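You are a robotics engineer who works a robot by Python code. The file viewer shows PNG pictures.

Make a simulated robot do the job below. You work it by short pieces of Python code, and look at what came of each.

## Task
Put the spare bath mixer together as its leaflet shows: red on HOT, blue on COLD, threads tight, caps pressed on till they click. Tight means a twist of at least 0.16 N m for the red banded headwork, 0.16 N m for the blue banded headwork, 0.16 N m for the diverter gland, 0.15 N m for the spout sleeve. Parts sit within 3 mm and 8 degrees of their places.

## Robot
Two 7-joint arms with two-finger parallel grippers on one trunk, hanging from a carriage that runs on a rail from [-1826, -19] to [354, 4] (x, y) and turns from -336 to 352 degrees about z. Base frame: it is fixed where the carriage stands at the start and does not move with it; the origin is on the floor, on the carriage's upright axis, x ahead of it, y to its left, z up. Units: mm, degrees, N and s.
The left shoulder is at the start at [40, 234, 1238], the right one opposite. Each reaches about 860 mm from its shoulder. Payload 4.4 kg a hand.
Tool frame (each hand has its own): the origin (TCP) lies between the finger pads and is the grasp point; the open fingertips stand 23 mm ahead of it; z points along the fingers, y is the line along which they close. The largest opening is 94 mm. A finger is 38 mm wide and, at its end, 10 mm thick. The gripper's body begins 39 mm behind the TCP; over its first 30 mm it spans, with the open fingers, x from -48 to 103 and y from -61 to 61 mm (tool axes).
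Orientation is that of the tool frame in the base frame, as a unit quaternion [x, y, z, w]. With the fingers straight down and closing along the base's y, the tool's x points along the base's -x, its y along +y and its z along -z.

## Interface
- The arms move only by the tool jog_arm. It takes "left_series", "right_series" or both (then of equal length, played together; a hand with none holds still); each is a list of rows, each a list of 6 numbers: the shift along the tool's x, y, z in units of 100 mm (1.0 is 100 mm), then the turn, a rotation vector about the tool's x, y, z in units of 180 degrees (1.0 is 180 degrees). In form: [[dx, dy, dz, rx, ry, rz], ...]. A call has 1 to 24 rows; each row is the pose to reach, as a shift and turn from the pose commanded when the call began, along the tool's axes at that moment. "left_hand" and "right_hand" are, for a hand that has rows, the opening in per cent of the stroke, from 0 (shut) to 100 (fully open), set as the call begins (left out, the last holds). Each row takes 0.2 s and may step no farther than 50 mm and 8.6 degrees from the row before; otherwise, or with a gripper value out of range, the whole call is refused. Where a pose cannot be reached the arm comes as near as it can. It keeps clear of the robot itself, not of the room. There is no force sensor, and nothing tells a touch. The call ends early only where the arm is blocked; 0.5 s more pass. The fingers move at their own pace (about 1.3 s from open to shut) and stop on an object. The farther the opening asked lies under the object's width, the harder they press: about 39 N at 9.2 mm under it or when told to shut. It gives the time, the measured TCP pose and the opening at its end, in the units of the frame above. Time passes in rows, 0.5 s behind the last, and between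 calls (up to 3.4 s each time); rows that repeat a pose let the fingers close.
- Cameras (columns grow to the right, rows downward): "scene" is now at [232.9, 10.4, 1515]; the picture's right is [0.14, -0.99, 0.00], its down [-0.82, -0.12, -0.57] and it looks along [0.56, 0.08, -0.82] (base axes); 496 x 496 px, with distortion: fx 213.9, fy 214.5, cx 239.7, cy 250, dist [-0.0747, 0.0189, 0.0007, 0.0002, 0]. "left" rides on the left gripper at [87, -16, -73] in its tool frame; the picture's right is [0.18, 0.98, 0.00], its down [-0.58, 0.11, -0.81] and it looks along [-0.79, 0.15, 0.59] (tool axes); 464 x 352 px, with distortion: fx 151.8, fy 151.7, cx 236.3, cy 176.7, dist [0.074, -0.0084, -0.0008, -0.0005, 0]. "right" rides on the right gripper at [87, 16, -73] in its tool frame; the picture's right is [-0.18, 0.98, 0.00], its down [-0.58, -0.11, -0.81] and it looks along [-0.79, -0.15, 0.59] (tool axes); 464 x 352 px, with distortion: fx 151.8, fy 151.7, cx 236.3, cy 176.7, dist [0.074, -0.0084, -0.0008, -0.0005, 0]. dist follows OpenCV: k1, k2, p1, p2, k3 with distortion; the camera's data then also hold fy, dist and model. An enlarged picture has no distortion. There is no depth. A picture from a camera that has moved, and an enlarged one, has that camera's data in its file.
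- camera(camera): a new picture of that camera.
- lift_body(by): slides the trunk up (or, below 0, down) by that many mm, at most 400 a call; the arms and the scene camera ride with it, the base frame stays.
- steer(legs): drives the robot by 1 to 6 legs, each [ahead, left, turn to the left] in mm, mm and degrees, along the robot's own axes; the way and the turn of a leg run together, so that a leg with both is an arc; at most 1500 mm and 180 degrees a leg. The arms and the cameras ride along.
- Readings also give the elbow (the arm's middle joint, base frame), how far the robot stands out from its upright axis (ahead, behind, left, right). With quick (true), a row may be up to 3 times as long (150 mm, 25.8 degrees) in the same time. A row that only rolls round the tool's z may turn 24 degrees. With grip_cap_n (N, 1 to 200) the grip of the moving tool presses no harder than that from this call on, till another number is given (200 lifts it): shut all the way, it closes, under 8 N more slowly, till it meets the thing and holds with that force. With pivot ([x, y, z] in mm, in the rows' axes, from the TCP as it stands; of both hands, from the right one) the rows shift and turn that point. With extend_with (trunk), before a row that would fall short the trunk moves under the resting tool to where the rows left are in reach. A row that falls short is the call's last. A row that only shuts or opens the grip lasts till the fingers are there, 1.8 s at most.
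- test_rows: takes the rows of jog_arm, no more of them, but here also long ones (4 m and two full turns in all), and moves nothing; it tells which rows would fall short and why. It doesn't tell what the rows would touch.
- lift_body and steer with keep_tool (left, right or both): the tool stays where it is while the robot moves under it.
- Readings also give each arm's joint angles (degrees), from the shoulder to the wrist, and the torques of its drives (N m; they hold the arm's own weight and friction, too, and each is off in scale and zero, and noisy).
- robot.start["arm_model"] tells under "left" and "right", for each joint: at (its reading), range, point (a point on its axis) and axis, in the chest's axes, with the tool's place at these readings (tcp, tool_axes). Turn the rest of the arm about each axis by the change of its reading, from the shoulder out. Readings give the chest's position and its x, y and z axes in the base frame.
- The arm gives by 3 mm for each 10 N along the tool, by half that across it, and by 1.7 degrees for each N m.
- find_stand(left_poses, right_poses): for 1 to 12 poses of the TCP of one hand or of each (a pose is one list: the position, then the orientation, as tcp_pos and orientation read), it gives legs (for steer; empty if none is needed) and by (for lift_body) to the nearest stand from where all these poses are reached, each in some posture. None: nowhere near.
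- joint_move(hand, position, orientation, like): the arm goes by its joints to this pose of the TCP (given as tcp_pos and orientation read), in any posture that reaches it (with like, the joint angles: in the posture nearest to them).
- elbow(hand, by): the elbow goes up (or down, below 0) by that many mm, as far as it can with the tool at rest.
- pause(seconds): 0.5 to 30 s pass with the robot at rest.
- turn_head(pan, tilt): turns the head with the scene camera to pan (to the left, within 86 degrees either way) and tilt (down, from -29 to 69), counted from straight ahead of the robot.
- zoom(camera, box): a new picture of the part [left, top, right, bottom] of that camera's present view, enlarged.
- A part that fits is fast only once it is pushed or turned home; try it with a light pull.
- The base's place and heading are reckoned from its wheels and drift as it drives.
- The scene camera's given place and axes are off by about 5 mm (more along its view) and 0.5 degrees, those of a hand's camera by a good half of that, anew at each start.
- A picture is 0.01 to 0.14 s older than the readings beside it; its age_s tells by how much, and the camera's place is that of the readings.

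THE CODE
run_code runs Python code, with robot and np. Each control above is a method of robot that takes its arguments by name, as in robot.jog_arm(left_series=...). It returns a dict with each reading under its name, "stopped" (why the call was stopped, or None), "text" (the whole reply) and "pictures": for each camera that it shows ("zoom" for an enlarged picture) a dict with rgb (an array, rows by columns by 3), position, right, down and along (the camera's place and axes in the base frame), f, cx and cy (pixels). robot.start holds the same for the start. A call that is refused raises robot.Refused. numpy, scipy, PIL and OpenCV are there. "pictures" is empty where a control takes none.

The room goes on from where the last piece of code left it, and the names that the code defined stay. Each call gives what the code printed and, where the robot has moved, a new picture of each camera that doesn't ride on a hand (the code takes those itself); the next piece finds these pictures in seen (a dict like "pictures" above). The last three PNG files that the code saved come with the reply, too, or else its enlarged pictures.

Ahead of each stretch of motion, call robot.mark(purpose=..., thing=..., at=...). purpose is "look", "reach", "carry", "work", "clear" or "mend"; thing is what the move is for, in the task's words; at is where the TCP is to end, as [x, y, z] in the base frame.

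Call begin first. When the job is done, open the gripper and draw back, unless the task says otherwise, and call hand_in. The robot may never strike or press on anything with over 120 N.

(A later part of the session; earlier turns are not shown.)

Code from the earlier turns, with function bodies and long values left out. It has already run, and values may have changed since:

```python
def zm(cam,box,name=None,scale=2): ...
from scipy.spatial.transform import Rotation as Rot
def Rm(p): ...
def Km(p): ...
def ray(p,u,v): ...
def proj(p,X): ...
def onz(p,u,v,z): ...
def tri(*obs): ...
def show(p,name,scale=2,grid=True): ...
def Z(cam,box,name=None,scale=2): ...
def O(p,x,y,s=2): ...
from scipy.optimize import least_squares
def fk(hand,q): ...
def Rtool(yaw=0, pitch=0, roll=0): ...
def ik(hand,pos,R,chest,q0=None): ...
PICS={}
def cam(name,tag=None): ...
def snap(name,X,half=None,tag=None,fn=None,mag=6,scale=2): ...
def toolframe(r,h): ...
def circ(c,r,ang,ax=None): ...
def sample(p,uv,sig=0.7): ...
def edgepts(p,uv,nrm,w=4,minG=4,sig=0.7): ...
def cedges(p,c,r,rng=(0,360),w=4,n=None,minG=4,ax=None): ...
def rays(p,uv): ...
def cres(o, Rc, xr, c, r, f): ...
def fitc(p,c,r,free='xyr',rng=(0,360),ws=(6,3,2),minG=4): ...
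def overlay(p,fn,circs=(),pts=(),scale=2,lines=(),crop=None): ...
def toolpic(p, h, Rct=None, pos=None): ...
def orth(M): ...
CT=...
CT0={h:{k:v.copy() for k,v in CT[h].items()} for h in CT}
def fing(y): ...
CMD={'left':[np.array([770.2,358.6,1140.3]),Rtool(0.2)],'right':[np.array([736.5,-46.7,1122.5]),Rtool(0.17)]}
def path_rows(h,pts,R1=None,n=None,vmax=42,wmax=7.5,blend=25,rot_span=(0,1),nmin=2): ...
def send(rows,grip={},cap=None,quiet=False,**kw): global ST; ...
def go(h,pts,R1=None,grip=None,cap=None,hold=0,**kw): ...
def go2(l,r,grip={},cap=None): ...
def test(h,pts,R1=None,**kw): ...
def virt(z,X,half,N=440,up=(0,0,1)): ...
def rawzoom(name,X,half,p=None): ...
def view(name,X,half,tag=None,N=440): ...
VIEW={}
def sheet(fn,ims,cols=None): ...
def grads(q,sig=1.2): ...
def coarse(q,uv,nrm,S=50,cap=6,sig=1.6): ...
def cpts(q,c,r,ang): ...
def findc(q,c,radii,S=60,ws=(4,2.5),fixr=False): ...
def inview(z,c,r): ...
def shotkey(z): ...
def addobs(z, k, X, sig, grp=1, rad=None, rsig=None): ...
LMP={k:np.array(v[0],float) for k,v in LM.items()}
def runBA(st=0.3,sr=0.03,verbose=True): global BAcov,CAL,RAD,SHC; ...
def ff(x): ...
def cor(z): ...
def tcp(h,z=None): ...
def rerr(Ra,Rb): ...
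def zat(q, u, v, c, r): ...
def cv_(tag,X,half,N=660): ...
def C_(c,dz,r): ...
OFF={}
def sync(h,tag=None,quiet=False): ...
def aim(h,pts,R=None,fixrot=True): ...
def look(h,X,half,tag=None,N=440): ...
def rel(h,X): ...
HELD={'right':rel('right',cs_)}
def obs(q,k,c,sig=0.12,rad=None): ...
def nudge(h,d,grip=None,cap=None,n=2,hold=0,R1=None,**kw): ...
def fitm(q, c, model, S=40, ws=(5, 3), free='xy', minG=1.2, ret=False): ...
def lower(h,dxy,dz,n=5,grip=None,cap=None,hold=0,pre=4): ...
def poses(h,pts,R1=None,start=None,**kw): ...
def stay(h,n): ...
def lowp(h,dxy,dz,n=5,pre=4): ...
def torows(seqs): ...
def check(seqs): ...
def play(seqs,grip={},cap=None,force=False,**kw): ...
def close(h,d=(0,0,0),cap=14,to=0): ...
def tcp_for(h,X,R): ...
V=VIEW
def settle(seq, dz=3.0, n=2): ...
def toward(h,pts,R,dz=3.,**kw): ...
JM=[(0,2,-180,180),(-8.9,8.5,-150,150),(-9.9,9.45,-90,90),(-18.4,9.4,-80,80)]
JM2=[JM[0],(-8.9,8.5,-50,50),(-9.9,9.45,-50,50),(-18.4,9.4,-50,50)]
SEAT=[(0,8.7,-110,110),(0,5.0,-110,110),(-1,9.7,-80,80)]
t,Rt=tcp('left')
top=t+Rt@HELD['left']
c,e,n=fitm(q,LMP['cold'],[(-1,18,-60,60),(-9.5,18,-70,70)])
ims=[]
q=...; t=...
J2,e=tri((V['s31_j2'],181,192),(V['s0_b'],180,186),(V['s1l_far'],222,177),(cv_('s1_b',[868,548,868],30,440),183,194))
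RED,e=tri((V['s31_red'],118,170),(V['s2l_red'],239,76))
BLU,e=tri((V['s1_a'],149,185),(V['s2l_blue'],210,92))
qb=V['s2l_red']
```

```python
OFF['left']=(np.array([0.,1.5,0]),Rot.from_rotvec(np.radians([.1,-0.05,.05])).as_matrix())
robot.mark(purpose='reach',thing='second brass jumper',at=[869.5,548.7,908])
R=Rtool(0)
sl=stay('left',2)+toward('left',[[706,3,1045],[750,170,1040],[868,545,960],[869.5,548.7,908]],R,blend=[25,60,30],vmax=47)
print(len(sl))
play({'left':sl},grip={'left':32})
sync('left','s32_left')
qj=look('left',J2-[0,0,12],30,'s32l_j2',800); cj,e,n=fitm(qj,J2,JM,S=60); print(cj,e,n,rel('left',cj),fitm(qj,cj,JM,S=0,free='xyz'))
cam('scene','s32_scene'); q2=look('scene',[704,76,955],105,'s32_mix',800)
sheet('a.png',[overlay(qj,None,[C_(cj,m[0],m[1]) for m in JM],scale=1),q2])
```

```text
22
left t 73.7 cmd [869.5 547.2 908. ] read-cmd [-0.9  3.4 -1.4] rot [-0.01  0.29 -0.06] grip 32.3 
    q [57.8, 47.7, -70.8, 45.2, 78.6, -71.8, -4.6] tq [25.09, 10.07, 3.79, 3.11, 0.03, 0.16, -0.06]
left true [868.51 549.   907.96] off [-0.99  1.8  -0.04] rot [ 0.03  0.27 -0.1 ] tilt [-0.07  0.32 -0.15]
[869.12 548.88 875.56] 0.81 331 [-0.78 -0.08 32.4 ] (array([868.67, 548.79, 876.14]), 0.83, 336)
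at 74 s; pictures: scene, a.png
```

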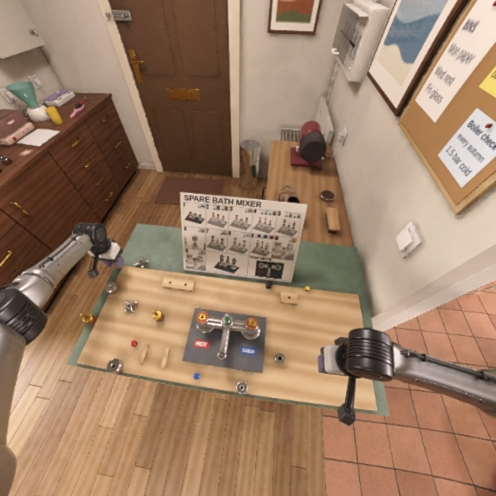

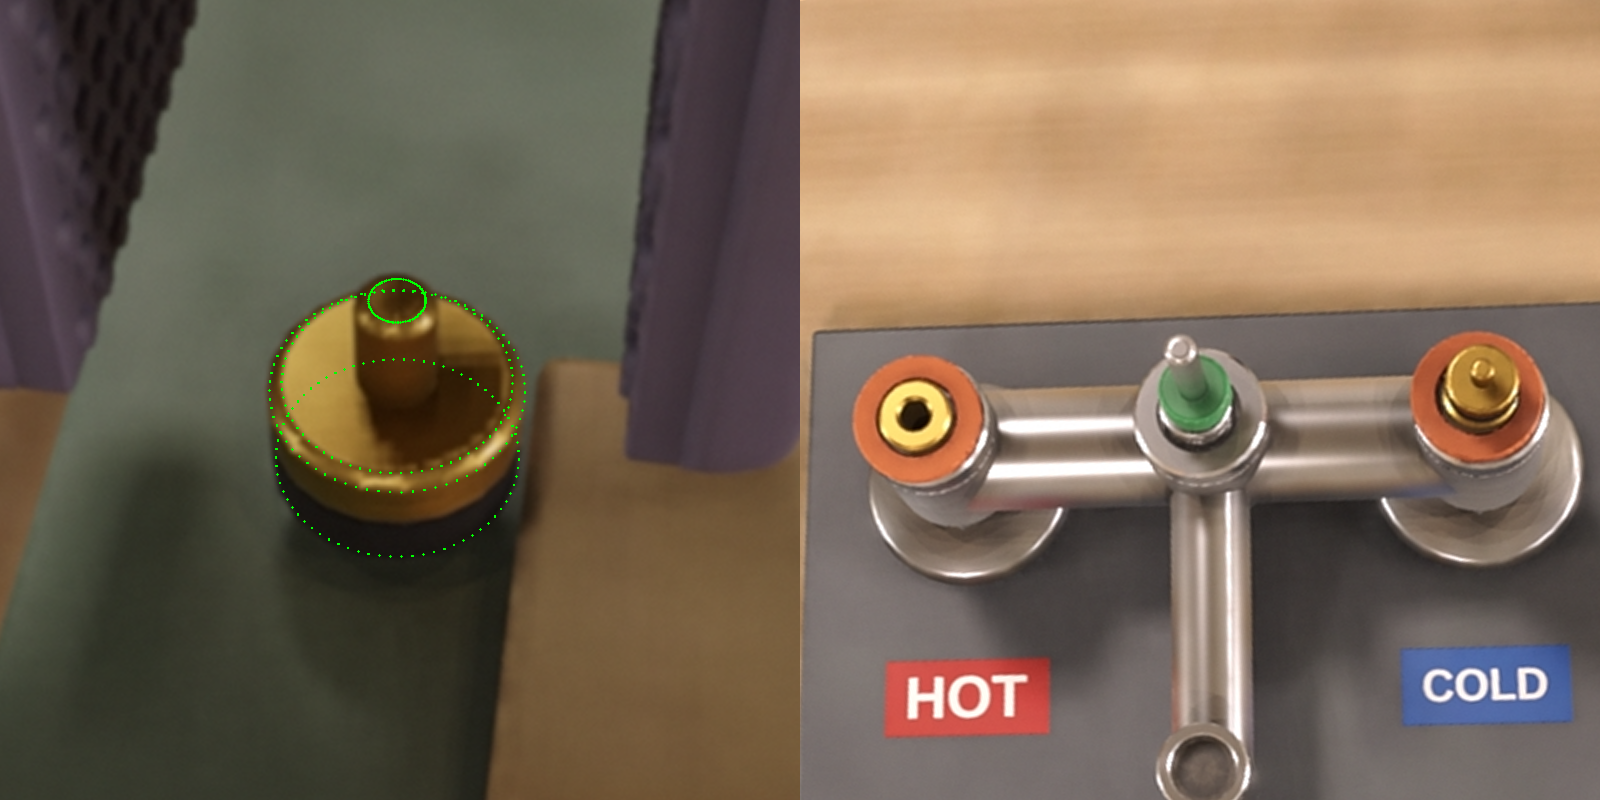

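```python
robot.mark(purpose='reach',thing='second brass jumper',at=[869.2,548.9,884.3])
play({'left':lowp('left',[0.5,-0.1],-23.6,5,pre=6)})
sync('left','s33_left')
qj=look('left',J2-[0,0,12],30,'s33l_j2',800); cj,e,n=fitm(qj,cj,JM,S=40); print(cj,e,n,rel('left',cj),fitm(qj,cj,JM,S=0,free='xyz'))
sheet('a.png',[overlay(qj,None,[C_(cj,m[0],m[1]) for m in JM],scale=1)])
```

```text
left t 75.0 cmd [870.  547.1 884.4] read-cmd [-1.8  2.   0. ] rot [-0.01  0.29 -0.06] grip 32.3 
    q [56.5, 44.8, -70.3, 39.8, 78.7, -69.5, -7.4] tq [25.69, 10.03, 3.16, 3.01, 0.02, 0.16, -0.04]
left true [869.31 548.59 884.05] off [-0.69  1.49 -0.35] rot [-0.05  0.2  -0.11] tilt [-0.15  0.25 -0.16]
[870.53 548.38 875.56] 0.99 194 [-1.26 -0.18  8.48] (array([868.5 , 548.24, 877.57]), 0.65, 351)
at 75 s; pictures: scene, a.png
```

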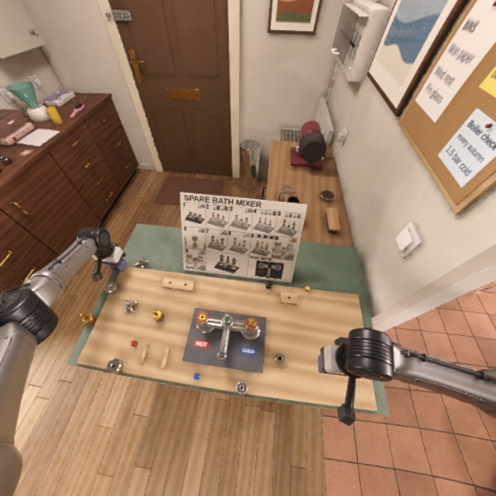

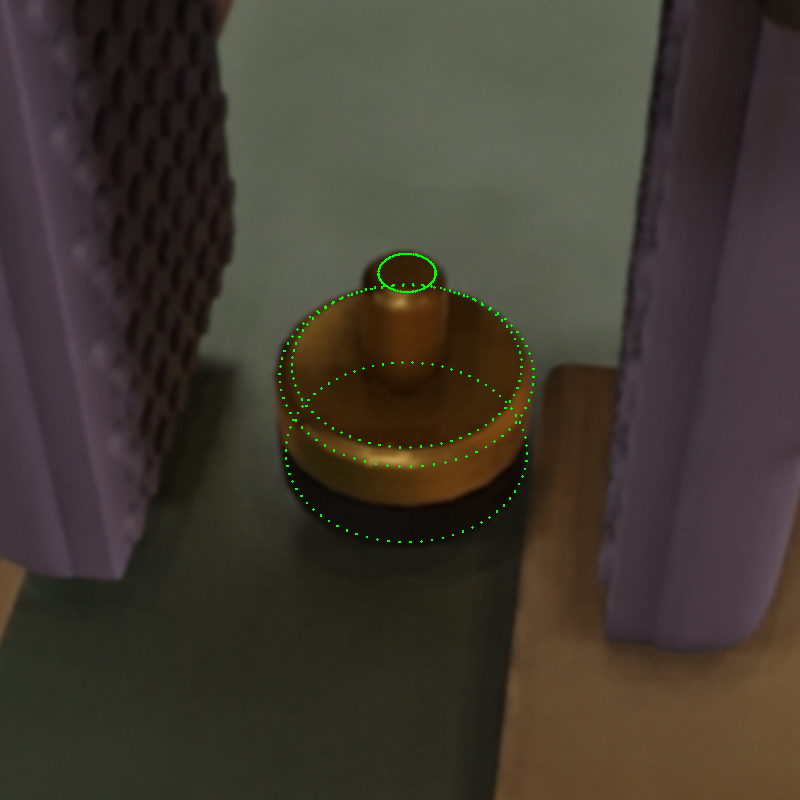

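```python
close('left')
sync('left','s34_left')
qj=look('left',J2-[0,0,12],26,'s34l_j2',800); c1,e,n=fitm(qj,cj,JM2,S=30); print(c1,e,n,rel('left',c1))
c2,e,n=fitm(qj,c1,JM2+[(-8.9,8.5,130,165),(-8.9,8.5,195,230)],S=0,free='xyz'); print(c2,e,n,rel('left',c2))
sheet('a.png',[overlay(qj,None,[C_(c2,m[0],m[1]) for m in JM],scale=1)])
```

```text
left t 76.8 cmd [870.  547.1 884.4] read-cmd [-1.7  1.8 -0.1] rot [-0.01  0.29 -0.18] grip 18.4 
    q [56.5, 44.8, -70.3, 39.8, 78.7, -69.5, -7.4] tq [25.7, 10.09, 3.17, 2.67, 0.0, 0.11, -0.06]
left true [869.34 548.36 883.98] off [-0.66  1.26 -0.42] rot [-0.07  0.18 -0.12] tilt [-0.17  0.23 -0.17]
[870.62 549.25 875.56] 0.68 147 [-1.32  0.92  8.41]
[870.35 549.18 875.81] 0.91 179 [-1.04  0.85  8.16]
at 77 s; pictures: scene, a.png
```

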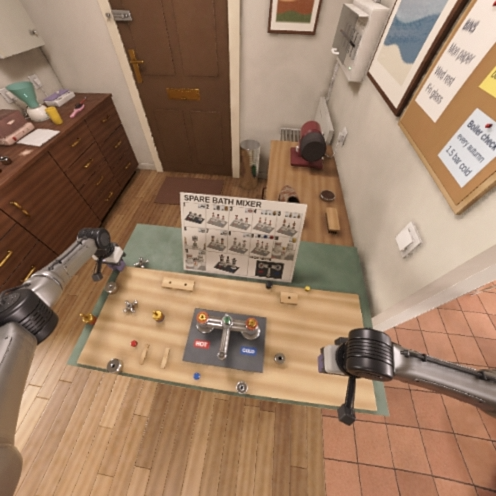

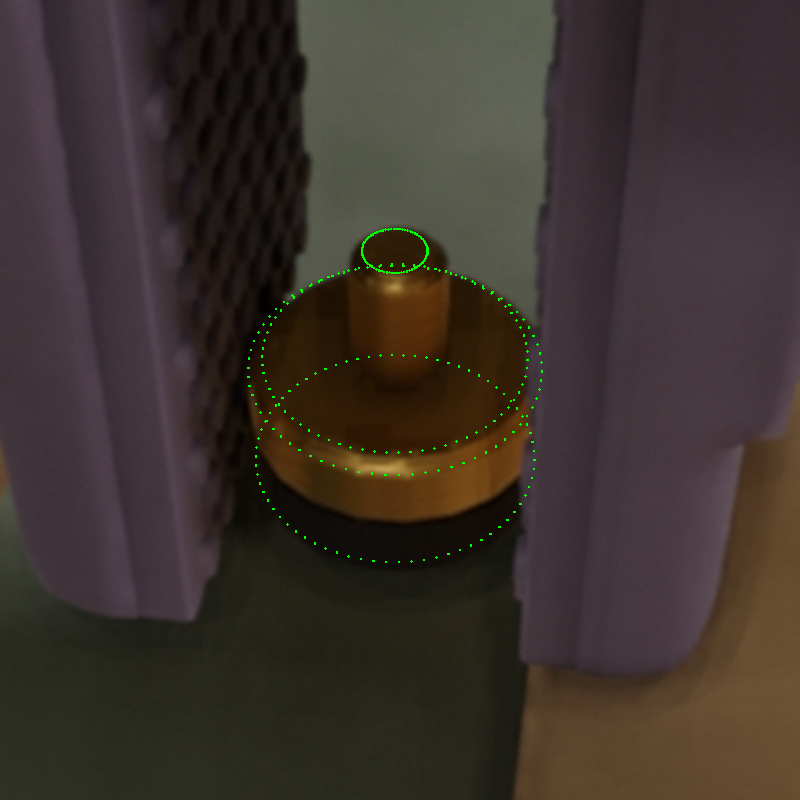

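```python
HELD['left']=np.array([-0.4,0.5,7.6])
OFF['left']=(np.array([0.,2.3,0]),Rot.from_rotvec(np.radians([.05,0,.05])).as_matrix())
robot.mark(purpose='carry',thing='second brass jumper to the HOT seat',at=[703.4,152.3,997])
g=tcp_for('left',[703.4,152.5,950+12+27.2],R)
sl=toward('left',[[869,549,975],g+[0,0,16],g],R,blend=[50,13],vmax=46)
play({'left':sl})
sync('left','s35_left'); t,Rt=tcp('left'); top=t+Rt@HELD['left']
q=look('left',LMP['hot']+[0,0,22],34,'s35l_hot',800)
c,e,n=fitm(q,LMP['hot'],[(-1,18,-60,60),(-9.5,18,-70,70)]); print('hot',c,e,n)
cs,e,n=fitm(q,c+[0,0,8],SEAT,S=25); print('seat',cs,e,n,fitm(q,cs,SEAT,S=0,free='xyz'))
ct,e,n=fitm(q,top,JM2,S=20); print('jumper',top,ct,e,'need',c[:2]-ct[:2],cs[:2]-ct[:2])
sheet('a.png',[overlay(q,None,[C_(ct,m[0],m[1]) for m in JM]+[C_(c,-9.5,18),C_(cs,0,8.7),C_(cs,0,5)],scale=1)])
```

```text
left t 80.4 cmd [703.  149.7 996.8] read-cmd [-0.5  0.5 -0.7] rot [ 0.05 -0.   -0.06] grip 18.2 
    q [57.2, 40.3, -77.6, 118.6, 63.9, -93.3, 74.6] tq [21.21, 3.09, 5.13, 5.52, -0.04, 0.14, -0.07]
left true [702.94 150.69 995.62] off [-0.06  0.99 -1.18] rot [0.16 0.18 0.07] tilt [0.11 0.18 0.02]
hot [703.11 152.62 941.73] 0.41 81
seat [703.13 153.34 949.73] 0.81 273 (array([702.29, 153.22, 950.95]), 0.57, 279)
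jumper [703.32 151.21 988.02] [703.1  151.32 988.02] 0.96 need [0.01 1.3 ] [0.03 2.02]
at 80 s; pictures: scene, a.png
```

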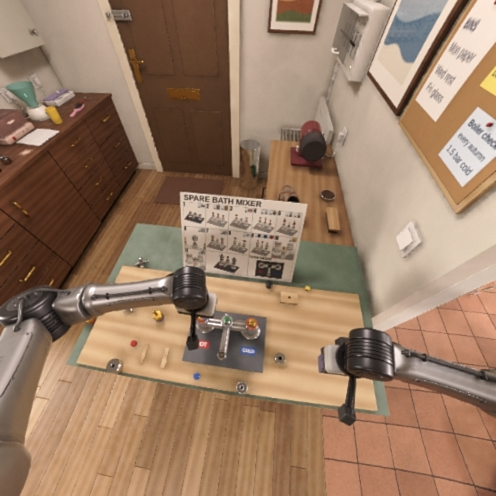

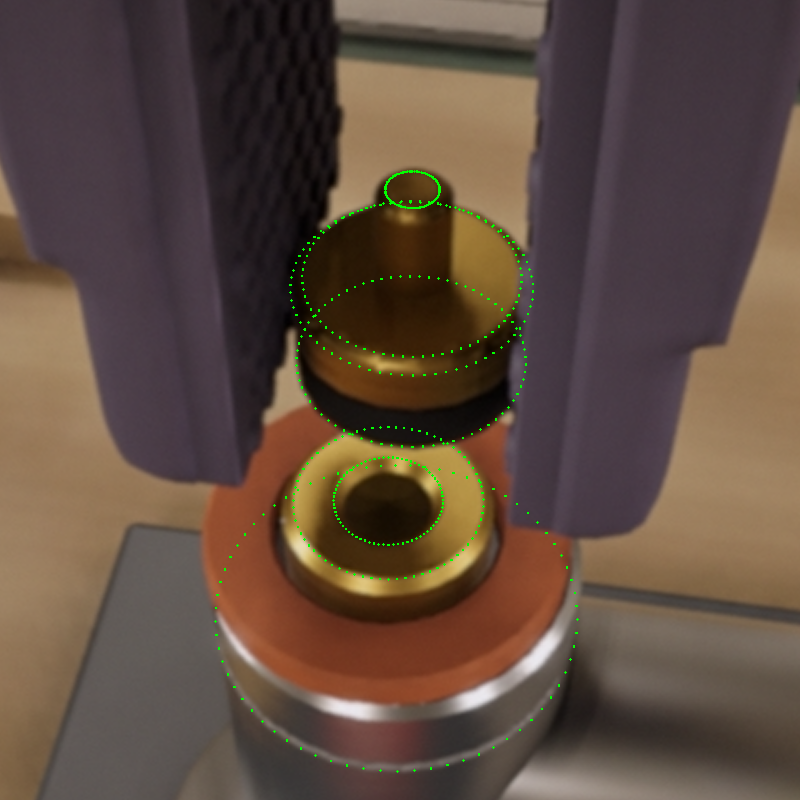

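```python
robot.mark(purpose='carry',thing='second brass jumper into the HOT seat',at=[703,153,976.5])
play({'left':lowp('left',[-0.5,1.8],-19.2,6,pre=4)})
sync('left','s36_left'); t,Rt=tcp('left'); top=t+Rt@HELD['left']; print(top)
q=look('left',LMP['hot']+[0,0,14],30,'s36l_hot',800)
c,e,n=fitm(q,LMP['hot'],[(-1,18,-60,60),(-9.5,18,-70,70)]); print('hot',c,e,n)
sheet('a.png',[overlay(q,None,[C_(top,m[0],m[1]) for m in JM]+[C_(c,-9.5,18)],scale=1)])
```

```text
left t 81.9 cmd [702.5 151.5 977.6] read-cmd [ 0.7  2.4 -1. ] rot [ 0.05 -0.   -0.06] grip 18.2 
    q [55.5, 40.3, -78.5, 117.1, 61.8, -91.3, 73.4] tq [20.96, 3.15, 5.14, 6.2, 0.04, 0.11, -0.07]
left true [702.52 151.95 976.79] off [ 0.02  0.45 -0.81] rot [ 0.2   0.15 -0.06] tilt [ 0.15  0.15 -0.11]
[702.9  152.47 969.19]
hot [703.36 151.8  941.73] 0.81 100
at 82 s; pictures: scene, a.png
```

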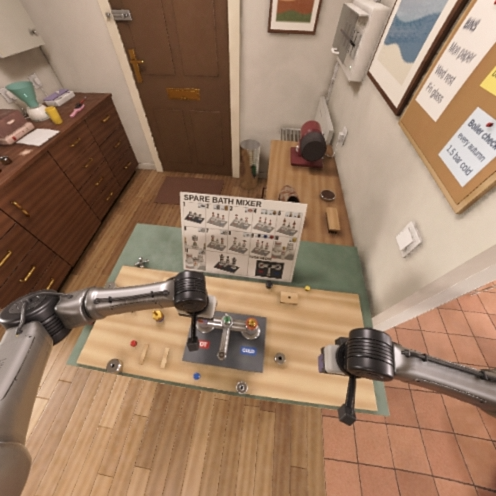

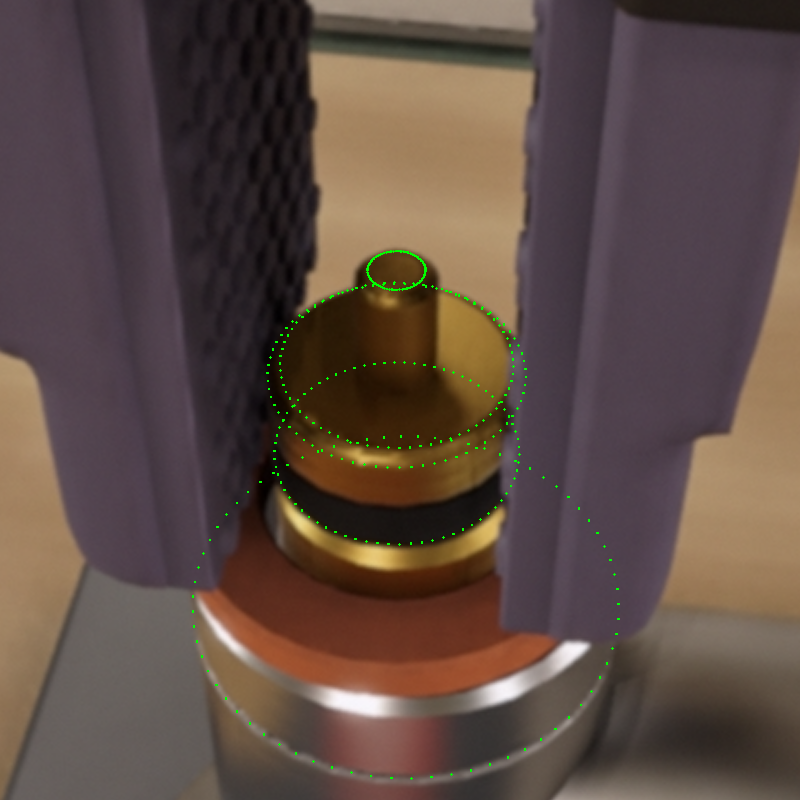

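```python
OFF['left']=(np.array([0.,1.2,-0.3]),Rot.from_rotvec(np.radians([.05,0.05,0])).as_matrix())
robot.mark(purpose='reach',thing='red banded headwork',at=[656,558,941])
R=Rtool(75)
sl=stay('left',2)+toward('left',[[703,152.5,1022],[660,540,985],[656,558,941]],R,blend=[20,35],vmax=46,rot_span=(0.08,0.92),wmax=8.3)
print(len(sl))
play({'left':sl},grip={'left':46})
sync('left','s37_left')
RED[2]=911.4
qh=look('left',RED-[0,0,32],40,'s37l_red',900)
HW=[(0,2.5,-180,180),(-1.5,4,-90,90),(-56,15.3,-80,80),(-62.5,15.3,-70,70)]
ch,e,n=fitm(qh,RED,HW,S=70); print(ch,e,n,rel('left',ch),fitm(qh,ch,HW,S=0,free='xyz'))
cam('scene','s37_scene'); q2=look('scene',[704,76,955],105,'s37_mix',900)
sheet('a.png',[overlay(qh,None,[C_(ch,m[0],m[1]) for m in HW],scale=1),q2])
```

```text
18
left t 86.3 cmd [656.  556.8 941.3] read-cmd [0.4 1.5 0.5] rot [-0.02  0.14 -0.28] grip 46.3 
    q [37.4, 84.2, -68.5, 98.8, 79.6, -60.6, 91.0] tq [11.93, 17.94, 5.31, 2.12, -0.08, 0.26, -0.1]
left true [655.76 559.07 940.5 ] off [-0.24  2.27 -0.8 ] rot [-0.12  0.16 -0.12] tilt [-0.07  0.21 74.88]
[654.71 561.3  911.4 ] 0.77 208 [-1.98  1.56 29.09] (array([654.69, 561.08, 911.72]), 0.85, 211)
at 86 s; pictures: scene, a.png
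```

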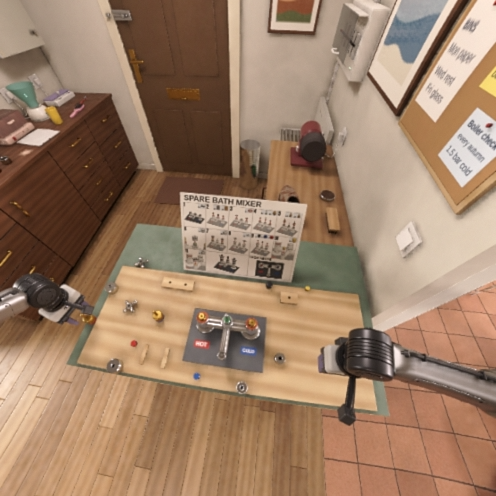

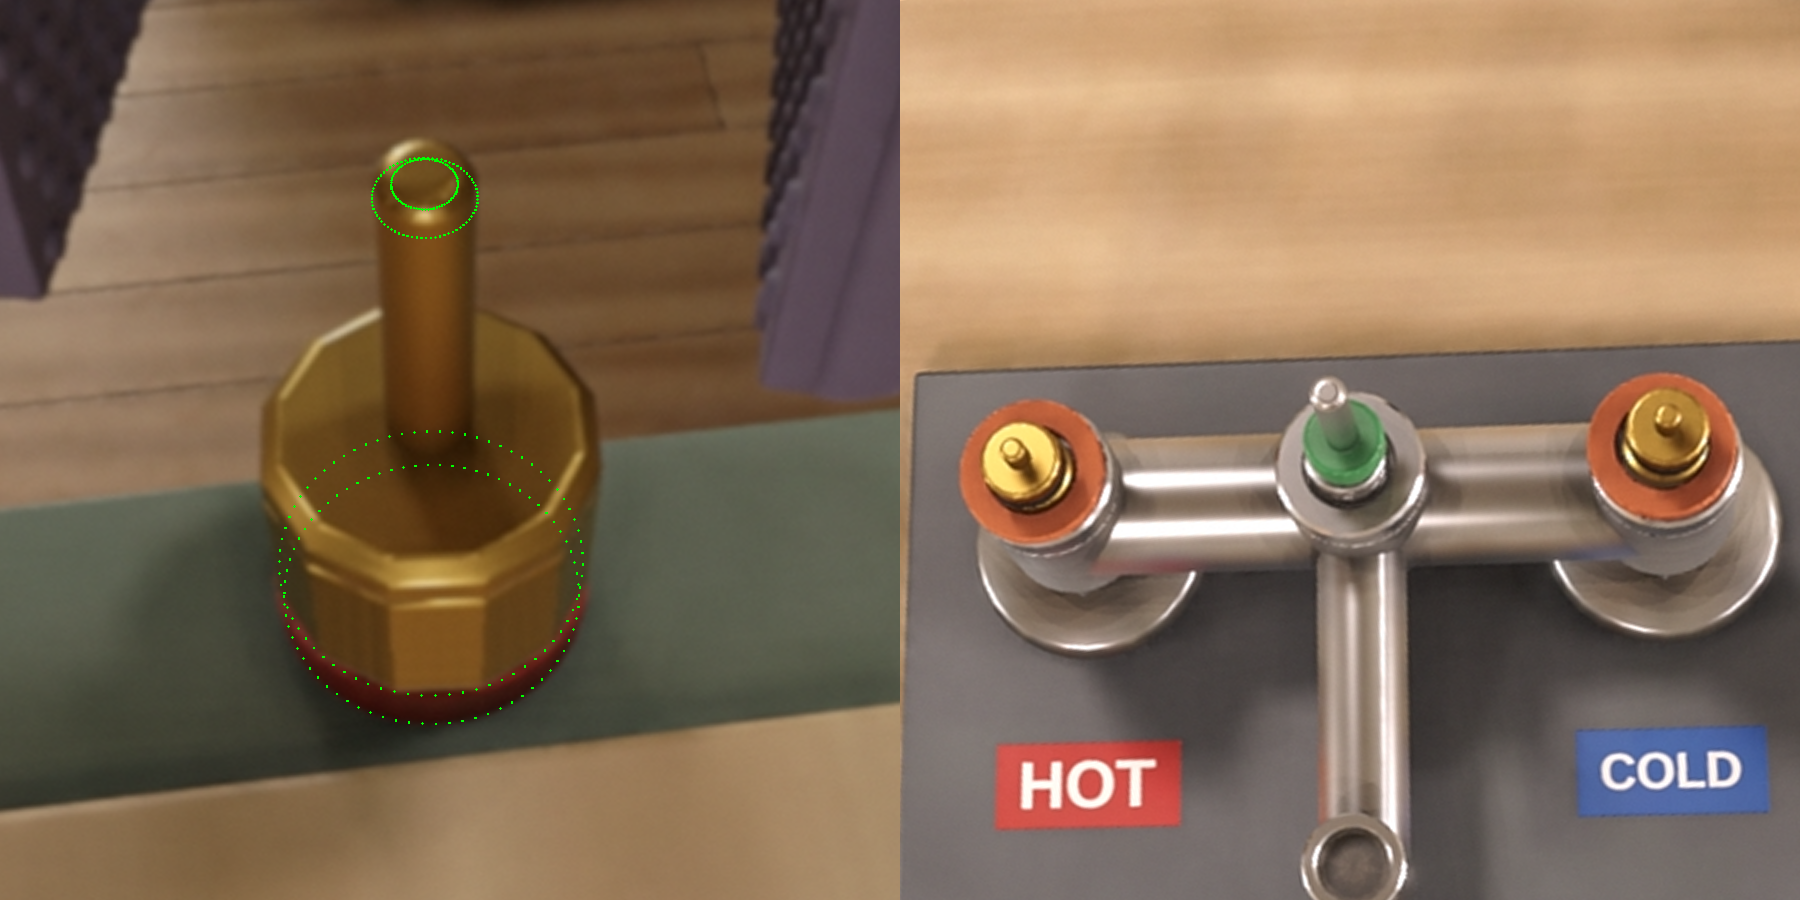

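```python
def poly_pts(c,rf,ph,n=12,tt=np.linspace(.15,.85,6),sel=None):
    P=[];N=[];K=[]
    for k in range(n):
        if sel is not None and k not in sel: continue
        a=np.radians(ph+360*k/n); nn=np.array([np.cos(a),np.sin(a),0]); tg=np.array([-nn[1],nn[0],0]); hw=rf*np.tan(np.pi/n)
        for t in tt: P.append(np.array(c)+rf*nn+(2*t-1)*hw*tg); N.append(tg); K.append(k)
    return np.array(P),np.array(N),np.array(K)
def fitpoly(q,c,rf,ph=None,S=30,ws=(5,3),arc=(-180,180),free_r=True):
    c=np.array(c,float); o=q['position']; a0=np.degrees(np.arctan2(o[1]-c[1],o[0]-c[0]))
    def get(c,rf,ph):
        sel=[k for k in range(12) if any(lo<=((ph+30*k-a0+180)%360-180)<=hi for lo,hi in np.reshape(arc,(-1,2)))]
        P,T,K=poly_pts(c,rf,ph,sel=sel); uv=proj(q,P); t=proj(q,P+.1*T)-uv; t/=np.linalg.norm(t,axis=1)[:,None]; return uv,np.c_[t[:,1],-t[:,0]],K
    best=None
    for p_ in (np.arange(0,30,3.) if ph is None else [ph]):
        uv,n,K=get(c,rf,p_); d,s=coarse(q,uv,n,S)
        if best is None or s>best[0]: best=(s,d,p_)
    c=onz(q,*(proj(q,c)+best[1]),c[2]); ph=best[2]
    for w in ws:
        uv,n,K=get(c,rf,ph); E=[];KK=[]
        for k in set(K):
            e=edgepts(q,uv[K==k],n[K==k],w,1.0,sig=1.5); E+=[onz(q,*x,c[2])[:2] for x in e]; KK+=[k]*len(e)
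        E=np.array(E);KK=np.array(KK)
        def f(x):
            a=np.radians(x[2]+30*KK); return (E[:,0]-x[0])*np.cos(a)+(E[:,1]-x[1])*np.sin(a)-(x[3] if free_r else rf)
        s=least_squares(f,[c[0],c[1],ph,rf],loss='cauchy',f_scale=.1); c[:2]=s.x[:2]; ph=s.x[2]; rf=s.x[3] if free_r else rf
    return c,ph%30,rf,round(float(np.median(np.abs(s.fun))),3),len(E)
def polyline(c,rf,ph): return circ(c,rf/np.cos(np.pi/12),ph+15+np.arange(0,361,30.))
qb=cv_('s2l_blue',BLU-[0,0,32],40,900); cb,phb,rfb,e,n=fitpoly(qb,BLU-[0,0,32],13.5); print('blue',cb,phb,rfb,e,n)
ch,phr,rfr,e,n=fitpoly(qh,[654.7,560,881.4],13.5,S=50); print('red',ch,phr,rfr,e,n,rel('left',ch))
print('tip',zat(qh,426,166,ch,0.01),'band top',zat(qh,433,690,ch,15),'bottom',zat(qh,433,724,ch,15))
print('blue tip',zat(qb,450,152,cb,0.01))
sheet('a.png',[overlay(qh,None,[C_(ch,32,2.5),C_(ch,-30.5,15.2)],lines=[polyline(ch,rfr,phr)],scale=1),overlay(qb,None,[C_(cb,32,2.5),C_(cb,-30.5,15.2)],lines=[polyline(cb,rfb,phb)],scale=1)])
```

```text
blue [701.63 317.76 891.39] 7.725271344591451 13.152391228638999 0.036 62
red [654.88 560.1  881.4 ] 25.679451277979105 13.475528580516078 0.041 40 [-0.96  1.05 59.09]
tip 914.612490636523 band top 858.3198501918484 bottom 850.6863561468024
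blue tip 926.7733327198208
at 86 s; pictures: a.png
```

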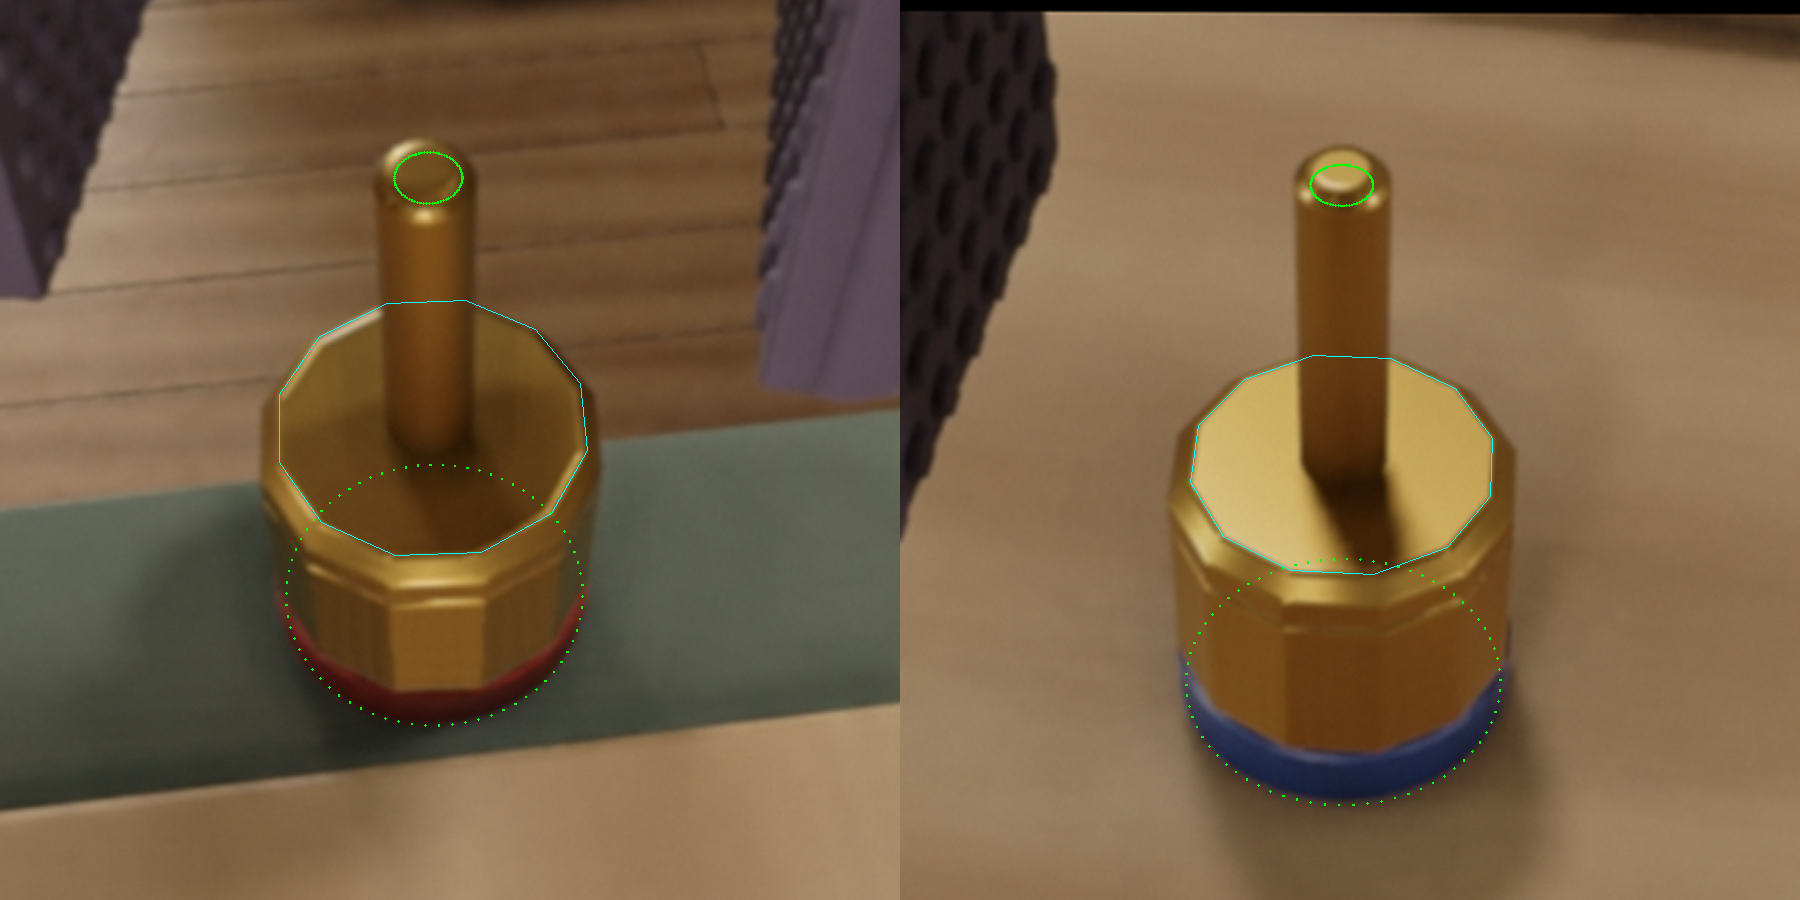

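```python
def downturn(h,X,R,n=None,pre=12):
    X=np.array(X,float); t,_=tcp(h); mid=np.r_[X[:2],max(t[2]-pre,(t[2]+X[2])/2)]
    return poses(h,n=n,blend=5,vmax=16,rot_span=(0,.6),**aim(h,[mid,X],R))
R=Rtool(85.7)
robot.mark(purpose='reach',thing='red banded headwork',at=[654.9,559.6,886.5])
play({'left':downturn('left',[654.9,559.6,886.5],R)})
sync('left','s38_left')
qh=look('left',ch+[0,0,0],40,'s38l_red',900); ch,phr,rfr,e,n=fitpoly(qh,ch,13.4,ph=phr,S=50); print('red',ch,phr,rfr,e,n,rel('left',ch))
sheet('a.png',[overlay(qh,None,[C_(ch,33,2.5),C_(ch,-29.5,15.2)],lines=[polyline(ch,rfr,phr)],scale=1)])
```

```text
left t 87.6 cmd [655.1 557.3 887.3] read-cmd [-2.   1.5  0.6] rot [0.12 0.07 0.04] grip 46.3 
    q [38.6, 79.9, -75.7, 93.3, 77.6, -54.4, 102.0] tq [12.01, 17.95, 4.88, 2.28, 0.05, 0.2, -0.06]
left true [653.38 560.51 885.99] off [-1.76  3.18 -1.32] rot [-0.04  0.12  0.1 ] tilt [ 0.03 -0.1  85.92]
red [654.97 558.32 881.4 ] 24.07543425079884 13.107922946184335 0.054 46 [ 2.08 -1.74  4.58]
at 88 s; pictures: scene, a.png
```

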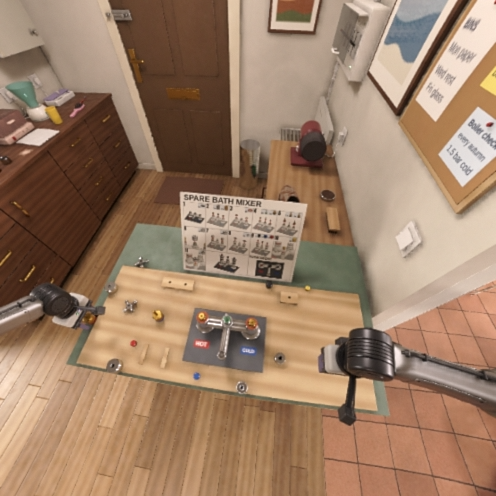

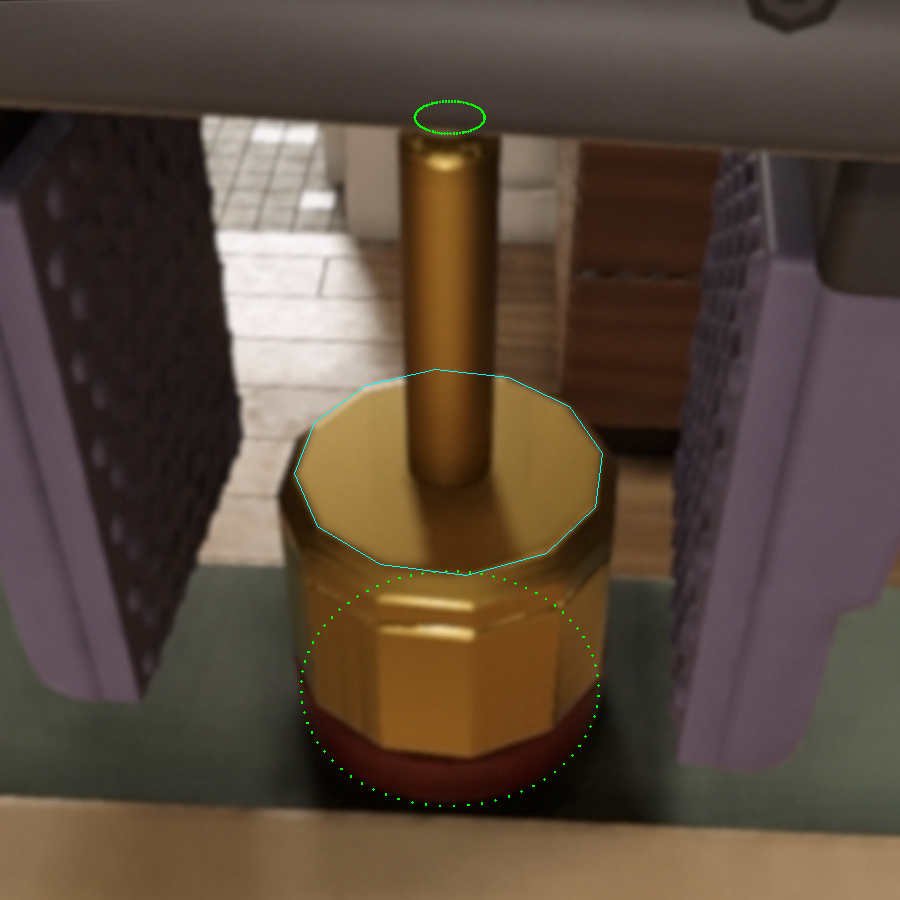

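```python
t,Rt=tcp('left'); d=Rt@np.array([1.4,-1.7,0])
play({'left':poses('left',[CMD['left'][0]+d],R1=Rot.from_euler('z',-1,degrees=True).as_matrix()@CMD['left'][1],n=1)*5},grip={'left':0},cap=14)
sync('left','s39_left')
qh=look('left',ch+[0,0,-8],32,'s39l_red',900); ch,phr,rfr,e,n=fitpoly(qh,np.r_[ch[:2],880.9],13.2,ph=phr,S=50,arc=[(-50,50),(130,180),(-180,-130)]); print('red',ch,phr,rfr,e,n,rel('left',ch))
sheet('a.png',[overlay(qh,None,[C_(ch,33,2.5),C_(ch,-29.5,15.2)],lines=[polyline(ch,rfr,phr)],scale=1)])
```

```text
left t 89.1 cmd [656.7 555.8 887.3] read-cmd [-2.4  3.   0.3] rot [0.12 0.07 0.07] grip 31.3 
    q [38.6, 79.7, -75.6, 93.4, 77.4, -54.6, 101.3] tq [12.59, 18.07, 4.68, 2.43, 0.01, 0.22, -0.06]
left true [655.47 556.87 887.13] off [-1.27  1.06 -0.17] rot [0.12 0.12 0.07] tilt [ 0.16 -0.21 84.89]
red [655.33 558.28 880.9 ] 26.036647636630352 13.323365642118853 0.033 22 [-1.36  0.27  6.24]
at 89 s; pictures: scene, a.png
```

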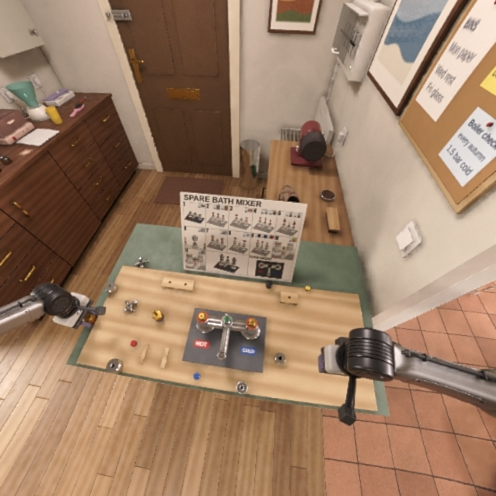

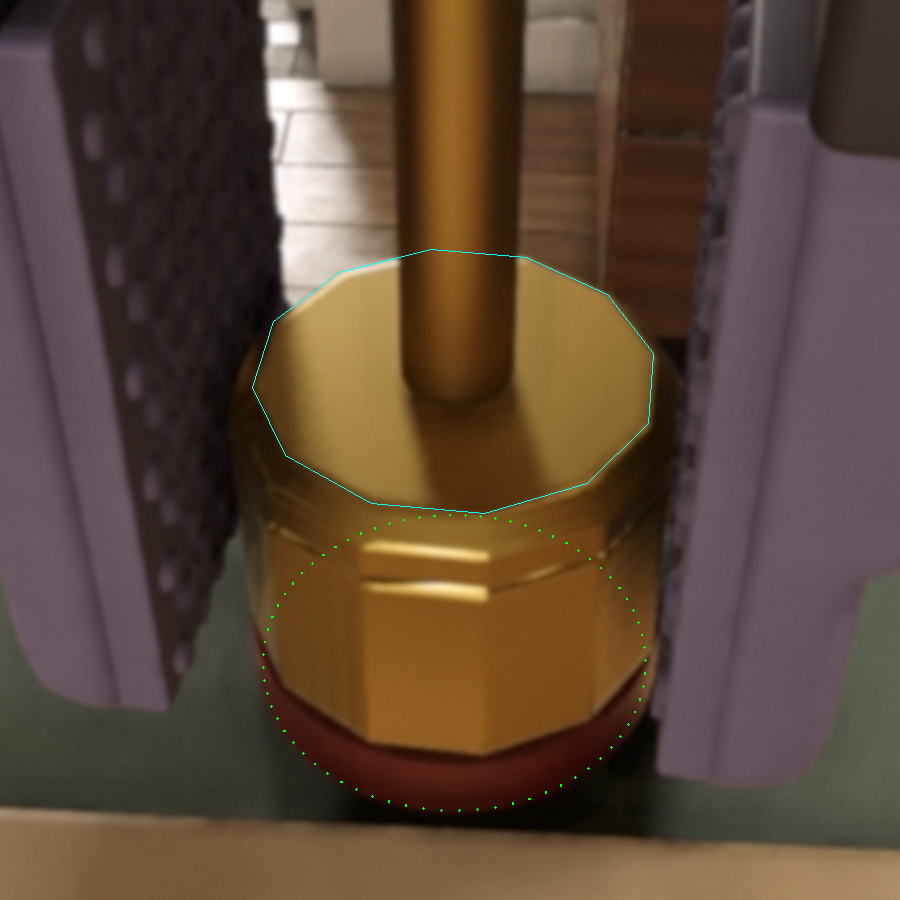

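```python
HELD['left']=np.array([-0.7,0.15,5.7])
OFF['left']=(np.array([0.,1.0,-0.7]),Rot.from_rotvec(np.radians([.1,0.1,0])).as_matrix())
R=Rtool(85)
robot.mark(purpose='carry',thing='red banded headwork to HOT',at=[703.4,152.3,1011])
g=tcp_for('left',[703.4,152.3,975.5+30],R)
sl=toward('left',[[655.5,557,990],g+[0,0,18],g],R,blend=[55,14],vmax=46)
play({'left':stay('left',1)+sl})
sync('left','s40_left'); t,Rt=tcp('left'); top=t+Rt@HELD['left']
q=look('left',LMP['hot']+[0,0,32],45,'s40l_hot',900)
c,e,n=fitm(q,LMP['hot'],[(-1,18,-80,80),(-9.5,18,-80,80)]); print('hot',c,e,n,fitm(q,c,[(-1,18,-80,80),(-9.5,18,-80,80)],S=0,free='xyz'))
cj,e,n=fitm(q,c+[0,0,27.2],[(-8.9,8.5,-70,70),(-9.9,9.45,-70,70),(-18.4,9.4,-80,80)],S=25); print('jumper',cj,e,n)
ch,phr,rfr,e,n=fitpoly(q,top,13.2,S=20,arc=[(-50,50),(130,180),(-180,-130)]); print('hw',top,ch,phr,rfr,e,n,'need',c[:2]-ch[:2],cj[:2]-ch[:2])
sheet('a.png',[overlay(q,None,[C_(ch,-29.5,15.2),C_(c,-9.5,18),C_(c,-1,18),C_(cj,-8.9,8.5),C_(cj,-18.4,9.4)],lines=[polyline(ch,rfr,phr)],scale=1)])
```

```text
left t 92.8 cmd [ 703.5  150.6 1011.9] read-cmd [ 0.4  0.9 -0.5] rot [ 0.09 -0.06  0.06] grip 31.1 
    q [54.2, 39.8, -71.9, 119.6, 63.4, -97.5, 158.4] tq [21.29, 4.11, 5.26, 6.24, 0.0, 0.24, -0.09]
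left true [ 703.74  152.96 1011.32] off [ 0.25  2.37 -0.58] rot [-0.04 -0.06  0.13] tilt [-0.23 -0.02 85.13]
hot [702.72 154.73 941.73] 1.03 102 (array([702.58, 156.15, 938.45]), 0.53, 107)
jumper [701.77 153.13 968.93] 0.7 142
hw [ 703.67  153.65 1005.62] [ 704.54  153.17 1005.62] 26.088538648054815 12.900242942259268 0.026 18 need [-1.82  1.56] [-2.77 -0.04]
at 93 s; pictures: scene, a.png
```

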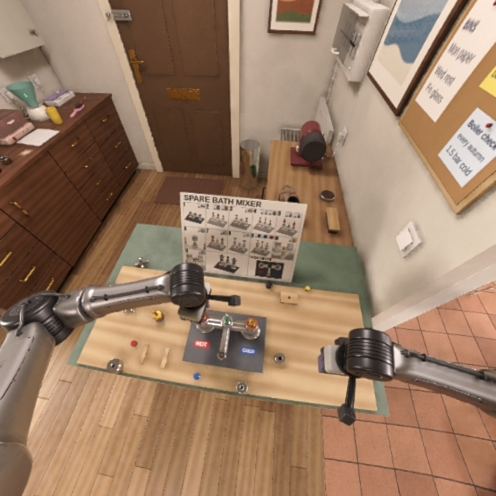

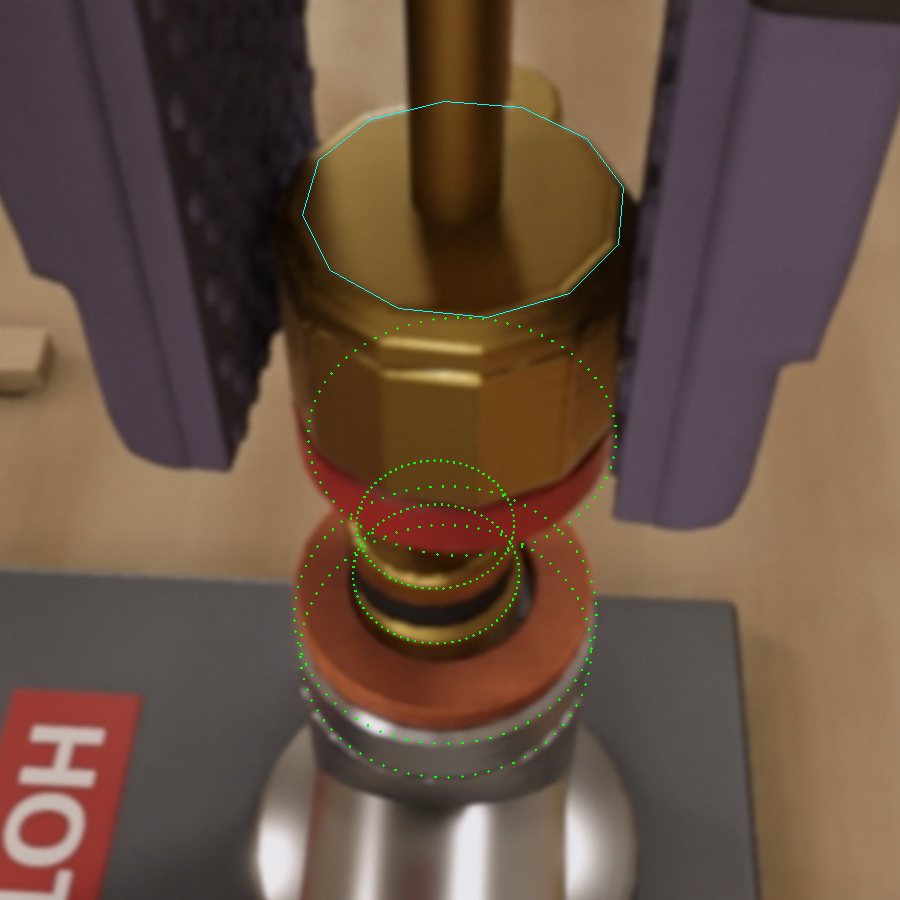

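```python
robot.mark(purpose='carry',thing='red banded headwork over the HOT jumper',at=[702.5,153.5,989])
play({'left':lowp('left',[-1.3,1.0],-22,6,pre=6)})
def hwlook(tag,sock,N=900):
    sync('left'); t,Rt=tcp('left'); top=t+Rt@HELD['left']
    q=look('left',LMP[sock]+[0,0,18],36,tag,N)
    c,e,n=fitm(q,LMP[sock],[(-1,18,-80,80),(-9.5,18,-80,80)],S=35); print(sock,c,e,n,'top',top,'diff',c[:2]-top[:2],'bottom z',top[2]-30)
    return q,c,top,overlay(q,None,[C_(top,-29.5,15.2),C_(top,0,13.4),C_(c,-9.5,18),C_(c,-1,18)],scale=1)
q,c,top,im=hwlook('s41l_hot','hot'); sheet('a.png',[im])
```

```text
left t 94.3 cmd [702.2 151.6 989.9] read-cmd [ 1.5  1.  -0.8] rot [ 0.09 -0.06 -0.11] grip 30.9 
    q [52.3, 39.8, -72.9, 118.3, 61.0, -95.4, 157.4] tq [20.96, 4.78, 5.04, 6.21, 0.1, -0.31, 0.03]
left true [701.14 152.35 990.47] off [-1.05  0.76  0.57] rot [-0.08 -0.06 -0.19] tilt [-0.27  0.   84.81]
hot [700.68 153.78 941.73] 1.13 90 top [701.07 153.05 984.76] diff [-0.38  0.74] bottom z 954.7626210068186
at 94 s; pictures: scene, a.png
```

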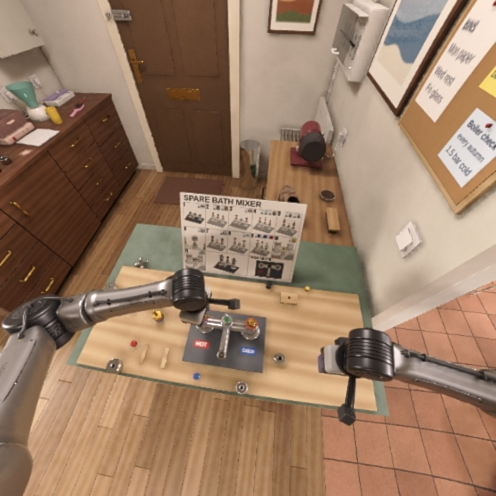

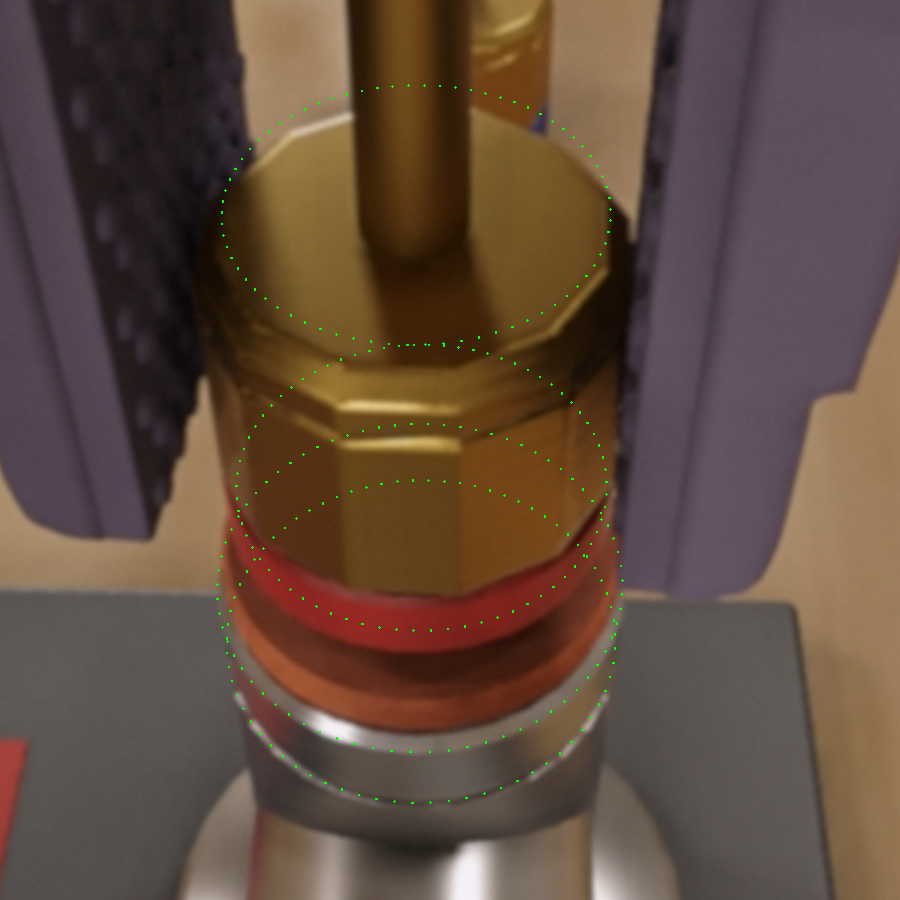

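```python
o=q['position']; print('cam',o)
for zt in (984.8,983,981.5):
    ch,phr,rfr,e,n=fitpoly(q,np.r_[top[:2]-[0,1],zt],13.2,ph=26,S=30,arc=[(-70,70),(125,160),(-160,-125)]); print(zt,ch,phr,rfr,e,n,rel('left',ch))
print('on axis: band bottom',zat(q,418,651,c,15.4),'band top',zat(q,418,598,c,15.3),'ring top',zat(q,418,698,c,17),'ring bottom',zat(q,418,731,c,17.4))
q0=cv_('s40l_hot',[703.7,153.6,995],30,900)
for zt in (1005.6,1003):
    ch0,phr,rfr,e,n=fitpoly(q0,[703.7,153.6,zt],13.2,ph=26,S=30,arc=[(-70,70),(125,160),(-160,-125)]); print(zt,ch0,phr,rfr,e,n)
def toolview(tag,h,X,half,N=600):
    z=PICS[tag]; CT[h]['R']=Rot.from_rotvec(np.radians(CAL[h][3:])).as_matrix()@CT0[h]['R']; return virt(toolpic(z,h),X,half,N,up=(0,0,-1))
cam('scene','s41_scene'); qs=look('scene',[703,152,970],45,'s41_hot',600)
sheet('a.png',[toolview(t,'left',[0,0,20],32) for t in('s39l_red','s40l_hot','s41l_hot')]+[qs],2)
```

```text
cam [ 706.11   64.15 1062.76]
984.8 [701.03 150.67 984.8 ] 27.64952944674839 13.246967532616258 0.038 32 [ 1.67 -0.03  5.67]
983 [701.35 152.7  983.  ] 27.111969865864307 13.20387618867408 0.058 38 [-0.39 -0.16  7.46]
981.5 [701.26 154.38 981.5 ] 27.405875301886603 13.447560054079043 0.039 35 [-2.05  0.08  8.96]
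on axis: band bottom 951.6182682957696 band top 958.587876321124 ring top 947.3266265488874 ring bottom 942.9755129343125
1005.6 [ 704.32  153.32 1005.6 ] 25.048660157708916 12.963567740734694 0.033 30
1003 [ 704.17  156.3  1003.  ] 25.648376989962486 13.377146195588471 0.019 27
at 94 s; pictures: a.png
```

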